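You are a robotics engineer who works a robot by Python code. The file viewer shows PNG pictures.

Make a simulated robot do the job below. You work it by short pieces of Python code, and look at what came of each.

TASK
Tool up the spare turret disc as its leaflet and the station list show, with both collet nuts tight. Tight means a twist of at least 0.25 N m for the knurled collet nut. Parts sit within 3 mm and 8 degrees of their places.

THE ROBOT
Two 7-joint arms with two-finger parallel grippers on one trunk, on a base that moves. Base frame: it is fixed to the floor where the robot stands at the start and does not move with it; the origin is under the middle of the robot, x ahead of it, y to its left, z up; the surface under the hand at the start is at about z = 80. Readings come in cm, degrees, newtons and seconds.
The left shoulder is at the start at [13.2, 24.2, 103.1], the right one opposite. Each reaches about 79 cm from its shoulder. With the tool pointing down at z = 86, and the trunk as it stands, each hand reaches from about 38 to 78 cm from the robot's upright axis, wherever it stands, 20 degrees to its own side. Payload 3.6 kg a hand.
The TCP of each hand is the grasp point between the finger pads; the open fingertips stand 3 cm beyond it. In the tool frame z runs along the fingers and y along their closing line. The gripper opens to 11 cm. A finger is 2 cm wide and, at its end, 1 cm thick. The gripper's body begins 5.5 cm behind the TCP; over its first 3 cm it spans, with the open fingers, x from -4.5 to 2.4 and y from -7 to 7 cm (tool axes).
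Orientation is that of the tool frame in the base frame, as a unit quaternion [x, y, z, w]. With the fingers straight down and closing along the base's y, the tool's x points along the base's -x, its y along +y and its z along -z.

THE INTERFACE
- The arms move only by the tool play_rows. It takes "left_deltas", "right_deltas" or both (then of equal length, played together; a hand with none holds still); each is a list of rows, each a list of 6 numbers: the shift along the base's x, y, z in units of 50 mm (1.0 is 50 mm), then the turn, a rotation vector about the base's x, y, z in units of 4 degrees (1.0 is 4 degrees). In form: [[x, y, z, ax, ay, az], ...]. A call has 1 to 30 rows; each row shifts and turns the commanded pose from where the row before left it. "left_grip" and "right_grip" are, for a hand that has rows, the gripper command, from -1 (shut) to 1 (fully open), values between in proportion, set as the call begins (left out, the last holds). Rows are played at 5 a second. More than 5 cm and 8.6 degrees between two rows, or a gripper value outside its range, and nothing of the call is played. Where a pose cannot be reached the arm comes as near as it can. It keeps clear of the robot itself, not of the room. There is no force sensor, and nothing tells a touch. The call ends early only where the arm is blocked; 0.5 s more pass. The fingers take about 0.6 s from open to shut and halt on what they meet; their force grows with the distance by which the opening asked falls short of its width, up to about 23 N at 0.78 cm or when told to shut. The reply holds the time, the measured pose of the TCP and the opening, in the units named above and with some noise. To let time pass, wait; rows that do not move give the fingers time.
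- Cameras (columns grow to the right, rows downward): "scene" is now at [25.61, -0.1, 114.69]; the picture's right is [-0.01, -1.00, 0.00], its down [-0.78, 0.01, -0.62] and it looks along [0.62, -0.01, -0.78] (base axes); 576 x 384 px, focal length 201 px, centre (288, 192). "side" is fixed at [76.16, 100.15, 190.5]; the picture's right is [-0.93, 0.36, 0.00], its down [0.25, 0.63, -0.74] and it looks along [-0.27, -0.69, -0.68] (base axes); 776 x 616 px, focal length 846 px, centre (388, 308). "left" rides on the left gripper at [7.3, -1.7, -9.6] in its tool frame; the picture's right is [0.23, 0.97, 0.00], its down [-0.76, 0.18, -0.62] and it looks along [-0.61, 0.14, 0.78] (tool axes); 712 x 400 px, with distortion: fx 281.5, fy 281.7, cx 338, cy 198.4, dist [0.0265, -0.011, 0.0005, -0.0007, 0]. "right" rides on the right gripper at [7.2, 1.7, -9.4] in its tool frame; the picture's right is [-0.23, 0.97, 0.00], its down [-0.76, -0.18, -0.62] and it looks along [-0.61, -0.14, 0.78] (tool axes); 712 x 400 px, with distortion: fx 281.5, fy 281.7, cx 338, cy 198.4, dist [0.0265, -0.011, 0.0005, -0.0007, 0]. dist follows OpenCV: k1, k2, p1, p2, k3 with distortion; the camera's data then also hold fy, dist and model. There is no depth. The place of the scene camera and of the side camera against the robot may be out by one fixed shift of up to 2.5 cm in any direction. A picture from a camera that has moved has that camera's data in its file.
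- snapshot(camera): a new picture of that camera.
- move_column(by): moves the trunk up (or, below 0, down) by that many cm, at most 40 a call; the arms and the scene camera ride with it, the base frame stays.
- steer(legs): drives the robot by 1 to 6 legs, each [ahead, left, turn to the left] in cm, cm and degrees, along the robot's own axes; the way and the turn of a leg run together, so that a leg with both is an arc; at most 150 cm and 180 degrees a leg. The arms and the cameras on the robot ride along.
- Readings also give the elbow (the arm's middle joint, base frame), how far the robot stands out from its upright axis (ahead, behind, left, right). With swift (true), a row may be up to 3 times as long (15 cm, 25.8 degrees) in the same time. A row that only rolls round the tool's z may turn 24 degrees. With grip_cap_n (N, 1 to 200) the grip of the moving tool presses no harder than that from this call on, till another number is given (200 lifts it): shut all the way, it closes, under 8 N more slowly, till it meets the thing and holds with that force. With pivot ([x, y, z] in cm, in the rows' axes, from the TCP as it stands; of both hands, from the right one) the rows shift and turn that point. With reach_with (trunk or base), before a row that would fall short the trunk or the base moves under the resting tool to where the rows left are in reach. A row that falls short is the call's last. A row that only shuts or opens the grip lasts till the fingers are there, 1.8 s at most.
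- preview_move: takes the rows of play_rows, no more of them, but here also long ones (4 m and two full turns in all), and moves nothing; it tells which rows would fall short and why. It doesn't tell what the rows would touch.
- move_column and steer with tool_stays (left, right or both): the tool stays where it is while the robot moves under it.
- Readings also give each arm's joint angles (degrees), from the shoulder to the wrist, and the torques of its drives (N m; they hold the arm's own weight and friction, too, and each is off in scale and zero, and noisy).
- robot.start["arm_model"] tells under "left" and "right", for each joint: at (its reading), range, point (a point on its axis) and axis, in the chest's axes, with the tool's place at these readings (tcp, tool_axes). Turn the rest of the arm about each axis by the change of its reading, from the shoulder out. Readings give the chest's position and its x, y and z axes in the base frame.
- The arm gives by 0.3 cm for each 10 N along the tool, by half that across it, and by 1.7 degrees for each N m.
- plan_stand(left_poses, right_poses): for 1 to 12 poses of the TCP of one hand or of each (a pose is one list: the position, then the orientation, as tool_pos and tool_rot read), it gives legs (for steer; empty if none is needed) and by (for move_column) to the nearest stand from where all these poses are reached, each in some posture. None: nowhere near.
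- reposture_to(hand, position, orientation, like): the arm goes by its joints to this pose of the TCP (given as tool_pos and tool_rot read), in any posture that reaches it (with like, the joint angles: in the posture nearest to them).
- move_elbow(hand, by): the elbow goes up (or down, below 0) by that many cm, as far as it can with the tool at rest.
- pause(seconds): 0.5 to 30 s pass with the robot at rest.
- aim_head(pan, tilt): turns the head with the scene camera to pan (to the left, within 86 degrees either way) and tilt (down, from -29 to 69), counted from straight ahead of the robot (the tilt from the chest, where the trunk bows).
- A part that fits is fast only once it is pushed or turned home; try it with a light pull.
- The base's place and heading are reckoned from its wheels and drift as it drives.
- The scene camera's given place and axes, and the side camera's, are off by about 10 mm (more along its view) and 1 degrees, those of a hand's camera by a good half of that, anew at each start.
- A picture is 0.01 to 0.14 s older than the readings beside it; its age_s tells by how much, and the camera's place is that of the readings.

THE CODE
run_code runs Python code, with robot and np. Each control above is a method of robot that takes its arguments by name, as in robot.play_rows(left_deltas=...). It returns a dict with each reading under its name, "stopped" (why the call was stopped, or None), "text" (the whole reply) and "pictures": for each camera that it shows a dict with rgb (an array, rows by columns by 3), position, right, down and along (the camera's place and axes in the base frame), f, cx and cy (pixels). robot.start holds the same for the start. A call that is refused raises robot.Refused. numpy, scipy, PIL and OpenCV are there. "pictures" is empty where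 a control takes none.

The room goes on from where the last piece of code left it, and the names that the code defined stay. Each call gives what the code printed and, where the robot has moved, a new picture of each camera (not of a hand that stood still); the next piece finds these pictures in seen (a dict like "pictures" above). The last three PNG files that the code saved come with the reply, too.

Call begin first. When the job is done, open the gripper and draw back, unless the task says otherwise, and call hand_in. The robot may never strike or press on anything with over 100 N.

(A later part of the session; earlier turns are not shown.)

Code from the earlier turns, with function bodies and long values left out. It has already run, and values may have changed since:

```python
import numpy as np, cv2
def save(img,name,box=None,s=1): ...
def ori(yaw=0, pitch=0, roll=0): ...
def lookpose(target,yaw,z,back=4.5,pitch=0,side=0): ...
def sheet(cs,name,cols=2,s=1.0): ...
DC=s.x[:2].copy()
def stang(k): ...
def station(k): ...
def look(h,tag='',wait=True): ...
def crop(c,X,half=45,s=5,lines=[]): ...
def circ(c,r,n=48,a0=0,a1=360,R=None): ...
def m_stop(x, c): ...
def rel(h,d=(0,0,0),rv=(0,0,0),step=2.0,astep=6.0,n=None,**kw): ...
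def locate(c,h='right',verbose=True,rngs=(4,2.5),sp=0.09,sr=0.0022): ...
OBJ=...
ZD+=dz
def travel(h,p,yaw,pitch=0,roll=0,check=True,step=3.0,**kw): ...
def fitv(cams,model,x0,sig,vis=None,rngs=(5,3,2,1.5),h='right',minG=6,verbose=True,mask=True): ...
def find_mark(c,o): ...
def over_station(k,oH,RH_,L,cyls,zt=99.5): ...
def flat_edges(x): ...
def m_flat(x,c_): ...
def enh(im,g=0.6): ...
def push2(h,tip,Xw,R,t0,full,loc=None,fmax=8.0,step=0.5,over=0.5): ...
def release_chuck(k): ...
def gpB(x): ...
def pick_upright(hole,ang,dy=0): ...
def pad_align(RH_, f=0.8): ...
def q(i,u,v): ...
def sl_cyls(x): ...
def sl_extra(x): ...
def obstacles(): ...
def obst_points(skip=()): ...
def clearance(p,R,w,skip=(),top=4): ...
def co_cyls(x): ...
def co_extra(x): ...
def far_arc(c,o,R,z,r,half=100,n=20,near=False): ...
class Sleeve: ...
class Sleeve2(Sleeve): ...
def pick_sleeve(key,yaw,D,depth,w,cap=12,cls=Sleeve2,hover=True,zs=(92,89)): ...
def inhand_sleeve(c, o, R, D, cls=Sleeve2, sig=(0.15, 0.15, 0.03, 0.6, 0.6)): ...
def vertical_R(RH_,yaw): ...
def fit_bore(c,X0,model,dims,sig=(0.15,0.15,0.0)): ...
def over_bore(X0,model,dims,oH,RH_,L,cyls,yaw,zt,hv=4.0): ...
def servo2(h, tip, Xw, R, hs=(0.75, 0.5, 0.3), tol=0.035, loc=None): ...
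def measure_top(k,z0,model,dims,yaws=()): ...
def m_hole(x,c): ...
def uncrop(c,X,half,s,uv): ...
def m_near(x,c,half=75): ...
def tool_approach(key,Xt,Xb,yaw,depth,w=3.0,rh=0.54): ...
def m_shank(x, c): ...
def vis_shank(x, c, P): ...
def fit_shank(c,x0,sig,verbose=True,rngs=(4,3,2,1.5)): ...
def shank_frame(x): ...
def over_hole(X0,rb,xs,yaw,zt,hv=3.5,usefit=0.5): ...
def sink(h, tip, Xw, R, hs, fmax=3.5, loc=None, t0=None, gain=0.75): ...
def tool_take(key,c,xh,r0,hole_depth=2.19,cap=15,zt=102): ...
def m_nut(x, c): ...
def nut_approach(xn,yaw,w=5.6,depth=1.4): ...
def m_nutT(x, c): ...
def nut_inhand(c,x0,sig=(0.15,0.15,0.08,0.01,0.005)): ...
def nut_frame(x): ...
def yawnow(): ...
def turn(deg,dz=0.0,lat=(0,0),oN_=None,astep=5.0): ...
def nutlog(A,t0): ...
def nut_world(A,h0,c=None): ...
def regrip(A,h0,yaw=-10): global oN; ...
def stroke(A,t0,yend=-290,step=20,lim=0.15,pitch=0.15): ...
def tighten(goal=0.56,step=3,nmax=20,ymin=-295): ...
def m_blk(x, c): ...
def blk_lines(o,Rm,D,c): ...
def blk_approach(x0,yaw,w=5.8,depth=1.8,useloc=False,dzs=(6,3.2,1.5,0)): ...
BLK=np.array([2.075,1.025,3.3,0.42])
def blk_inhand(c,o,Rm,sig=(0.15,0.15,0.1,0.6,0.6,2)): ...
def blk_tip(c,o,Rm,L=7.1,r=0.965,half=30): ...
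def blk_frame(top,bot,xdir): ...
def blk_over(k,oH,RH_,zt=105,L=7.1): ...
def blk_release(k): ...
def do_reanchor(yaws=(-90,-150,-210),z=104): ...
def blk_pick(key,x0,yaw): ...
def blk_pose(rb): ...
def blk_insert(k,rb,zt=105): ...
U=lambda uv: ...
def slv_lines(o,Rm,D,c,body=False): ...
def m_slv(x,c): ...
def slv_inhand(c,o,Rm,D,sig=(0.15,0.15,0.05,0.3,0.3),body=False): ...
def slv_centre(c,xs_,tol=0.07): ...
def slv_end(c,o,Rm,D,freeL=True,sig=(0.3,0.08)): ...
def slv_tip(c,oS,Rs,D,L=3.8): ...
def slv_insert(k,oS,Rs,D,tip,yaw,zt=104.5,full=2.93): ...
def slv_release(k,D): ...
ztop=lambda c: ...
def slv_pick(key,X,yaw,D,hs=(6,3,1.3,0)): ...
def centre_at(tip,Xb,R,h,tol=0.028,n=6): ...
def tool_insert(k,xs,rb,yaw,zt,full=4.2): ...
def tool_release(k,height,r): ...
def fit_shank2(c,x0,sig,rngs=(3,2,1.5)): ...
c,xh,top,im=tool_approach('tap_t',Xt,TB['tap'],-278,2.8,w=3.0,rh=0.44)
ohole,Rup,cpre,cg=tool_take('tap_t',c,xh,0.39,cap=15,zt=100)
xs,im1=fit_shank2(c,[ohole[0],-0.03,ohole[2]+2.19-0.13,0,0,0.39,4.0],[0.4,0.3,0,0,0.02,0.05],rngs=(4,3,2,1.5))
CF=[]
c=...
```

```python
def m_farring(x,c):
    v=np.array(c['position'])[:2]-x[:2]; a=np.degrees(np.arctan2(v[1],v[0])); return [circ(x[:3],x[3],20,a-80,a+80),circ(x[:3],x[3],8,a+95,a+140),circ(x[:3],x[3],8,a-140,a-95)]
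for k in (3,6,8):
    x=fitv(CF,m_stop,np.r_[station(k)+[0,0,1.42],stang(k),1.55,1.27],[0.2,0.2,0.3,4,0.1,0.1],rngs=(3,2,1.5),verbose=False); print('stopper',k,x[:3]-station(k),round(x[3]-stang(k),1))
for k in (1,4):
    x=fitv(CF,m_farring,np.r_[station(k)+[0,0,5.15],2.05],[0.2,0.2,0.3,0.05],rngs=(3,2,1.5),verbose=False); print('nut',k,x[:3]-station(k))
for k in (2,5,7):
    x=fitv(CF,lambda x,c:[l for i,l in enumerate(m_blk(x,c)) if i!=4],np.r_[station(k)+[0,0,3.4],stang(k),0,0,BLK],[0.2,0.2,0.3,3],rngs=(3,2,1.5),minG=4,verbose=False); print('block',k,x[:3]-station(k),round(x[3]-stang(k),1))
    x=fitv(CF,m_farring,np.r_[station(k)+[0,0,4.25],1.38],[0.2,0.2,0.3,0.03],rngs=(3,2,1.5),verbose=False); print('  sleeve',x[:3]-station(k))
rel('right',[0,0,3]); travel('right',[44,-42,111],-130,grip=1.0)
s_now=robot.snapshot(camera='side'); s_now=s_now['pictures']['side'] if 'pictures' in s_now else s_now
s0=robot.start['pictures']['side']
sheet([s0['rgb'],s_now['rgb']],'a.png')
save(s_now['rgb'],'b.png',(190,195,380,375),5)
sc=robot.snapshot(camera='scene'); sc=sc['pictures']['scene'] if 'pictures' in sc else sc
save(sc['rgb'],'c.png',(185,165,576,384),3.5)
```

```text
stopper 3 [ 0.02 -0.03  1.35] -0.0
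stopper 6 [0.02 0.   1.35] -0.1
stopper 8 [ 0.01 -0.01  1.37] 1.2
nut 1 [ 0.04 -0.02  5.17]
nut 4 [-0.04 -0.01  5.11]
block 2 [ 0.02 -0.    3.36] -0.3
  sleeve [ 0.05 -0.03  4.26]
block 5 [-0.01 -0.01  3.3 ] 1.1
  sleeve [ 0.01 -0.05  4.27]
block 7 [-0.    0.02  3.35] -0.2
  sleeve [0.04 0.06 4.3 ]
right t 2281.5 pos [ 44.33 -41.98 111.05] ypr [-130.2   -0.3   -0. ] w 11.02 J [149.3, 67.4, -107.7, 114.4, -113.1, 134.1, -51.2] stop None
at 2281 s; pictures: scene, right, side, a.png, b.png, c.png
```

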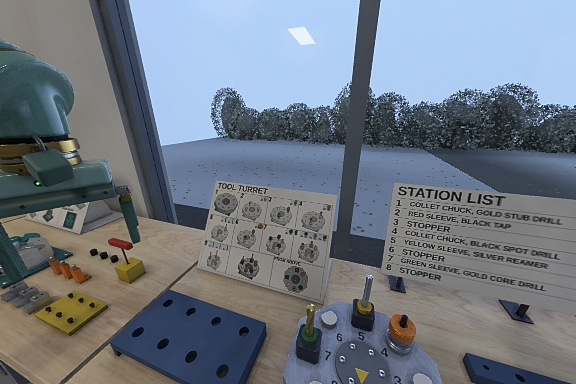

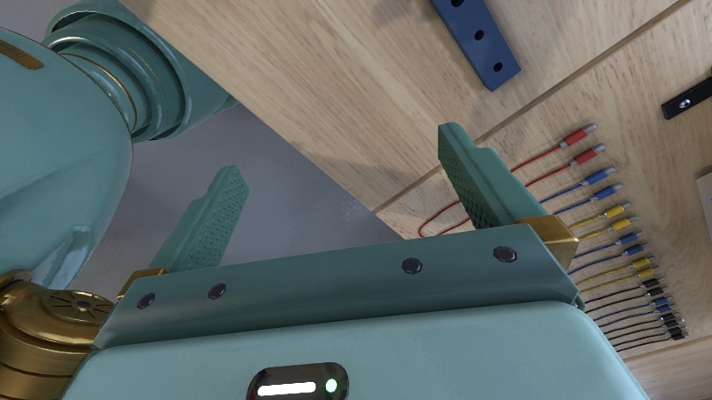

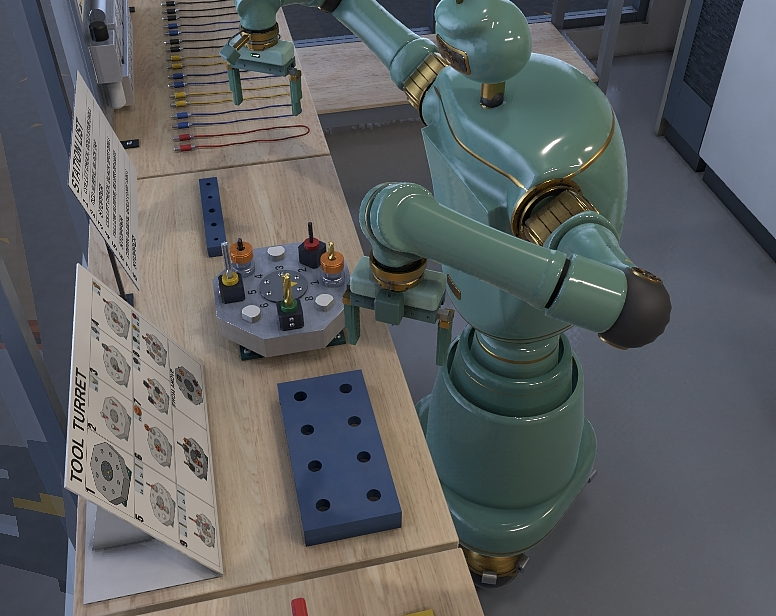

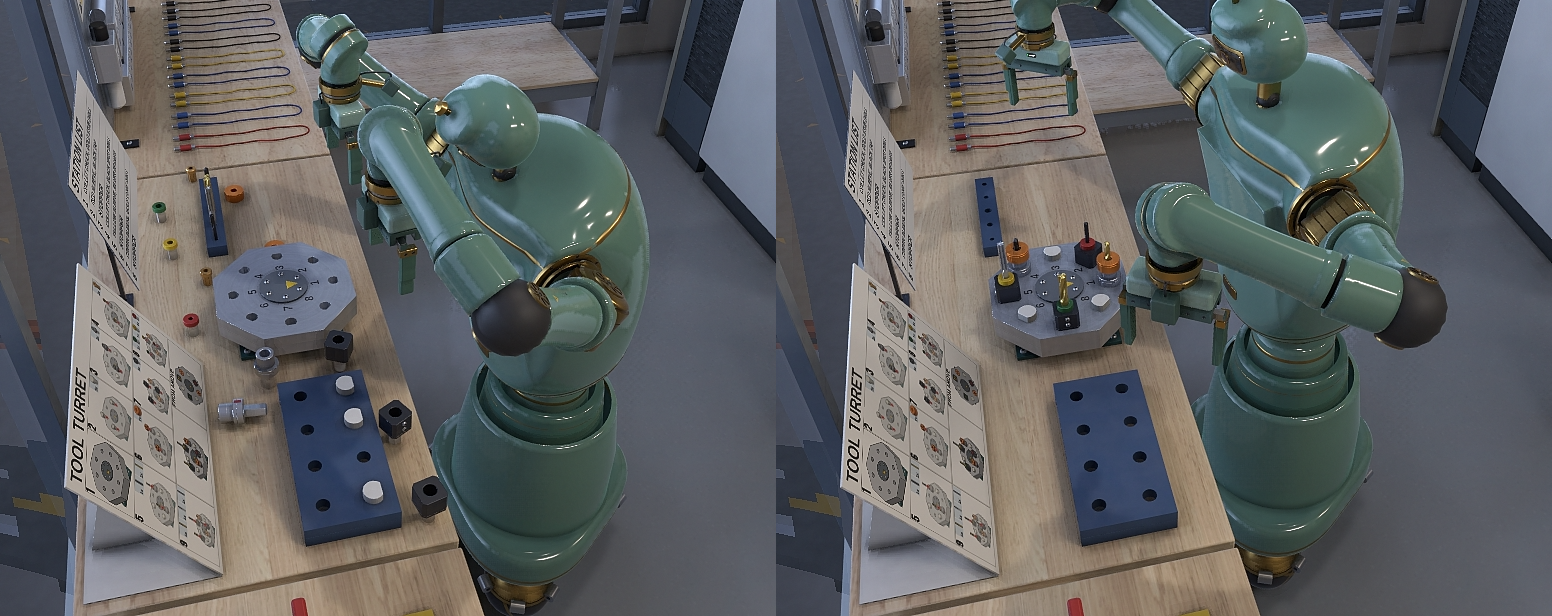

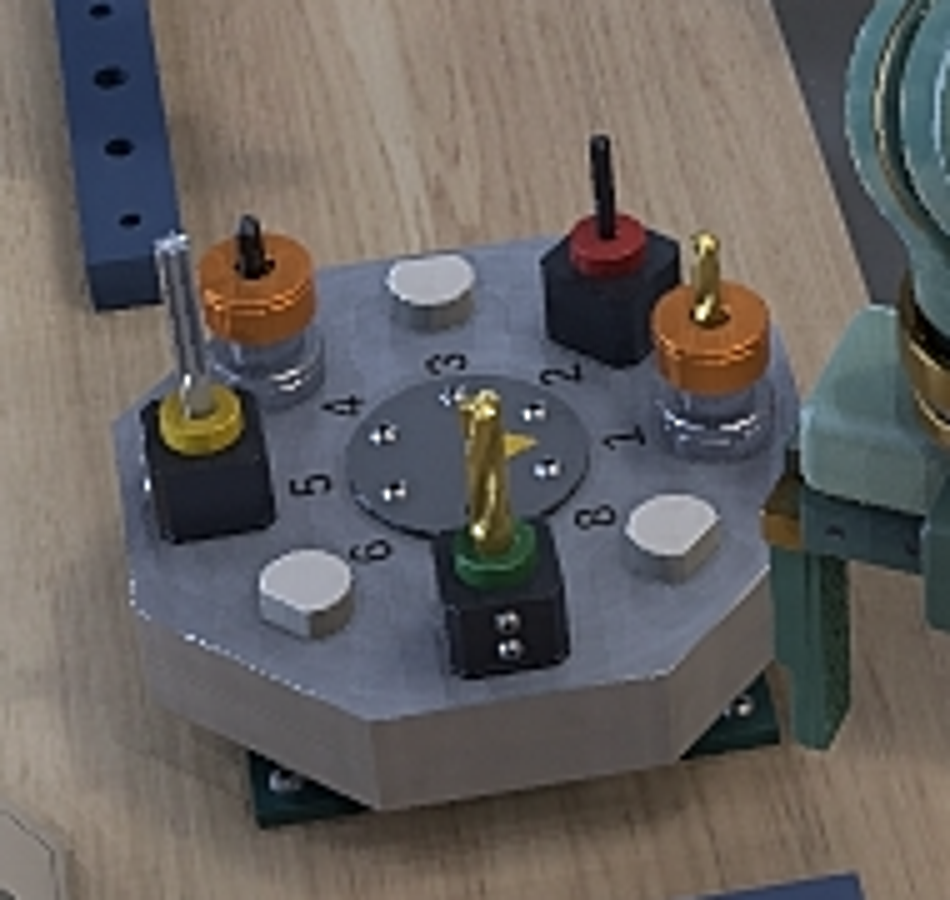

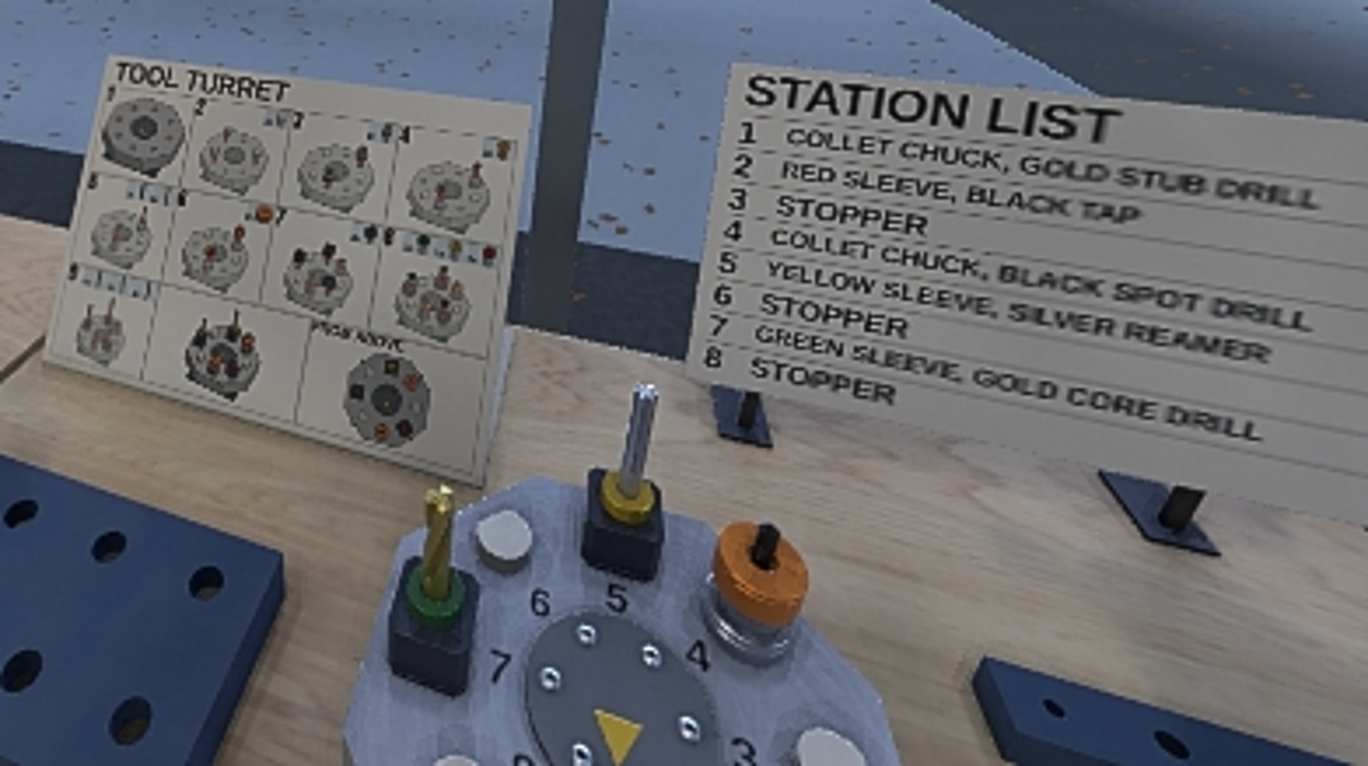

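Request:
hand_in()

```text
Handed in.
```

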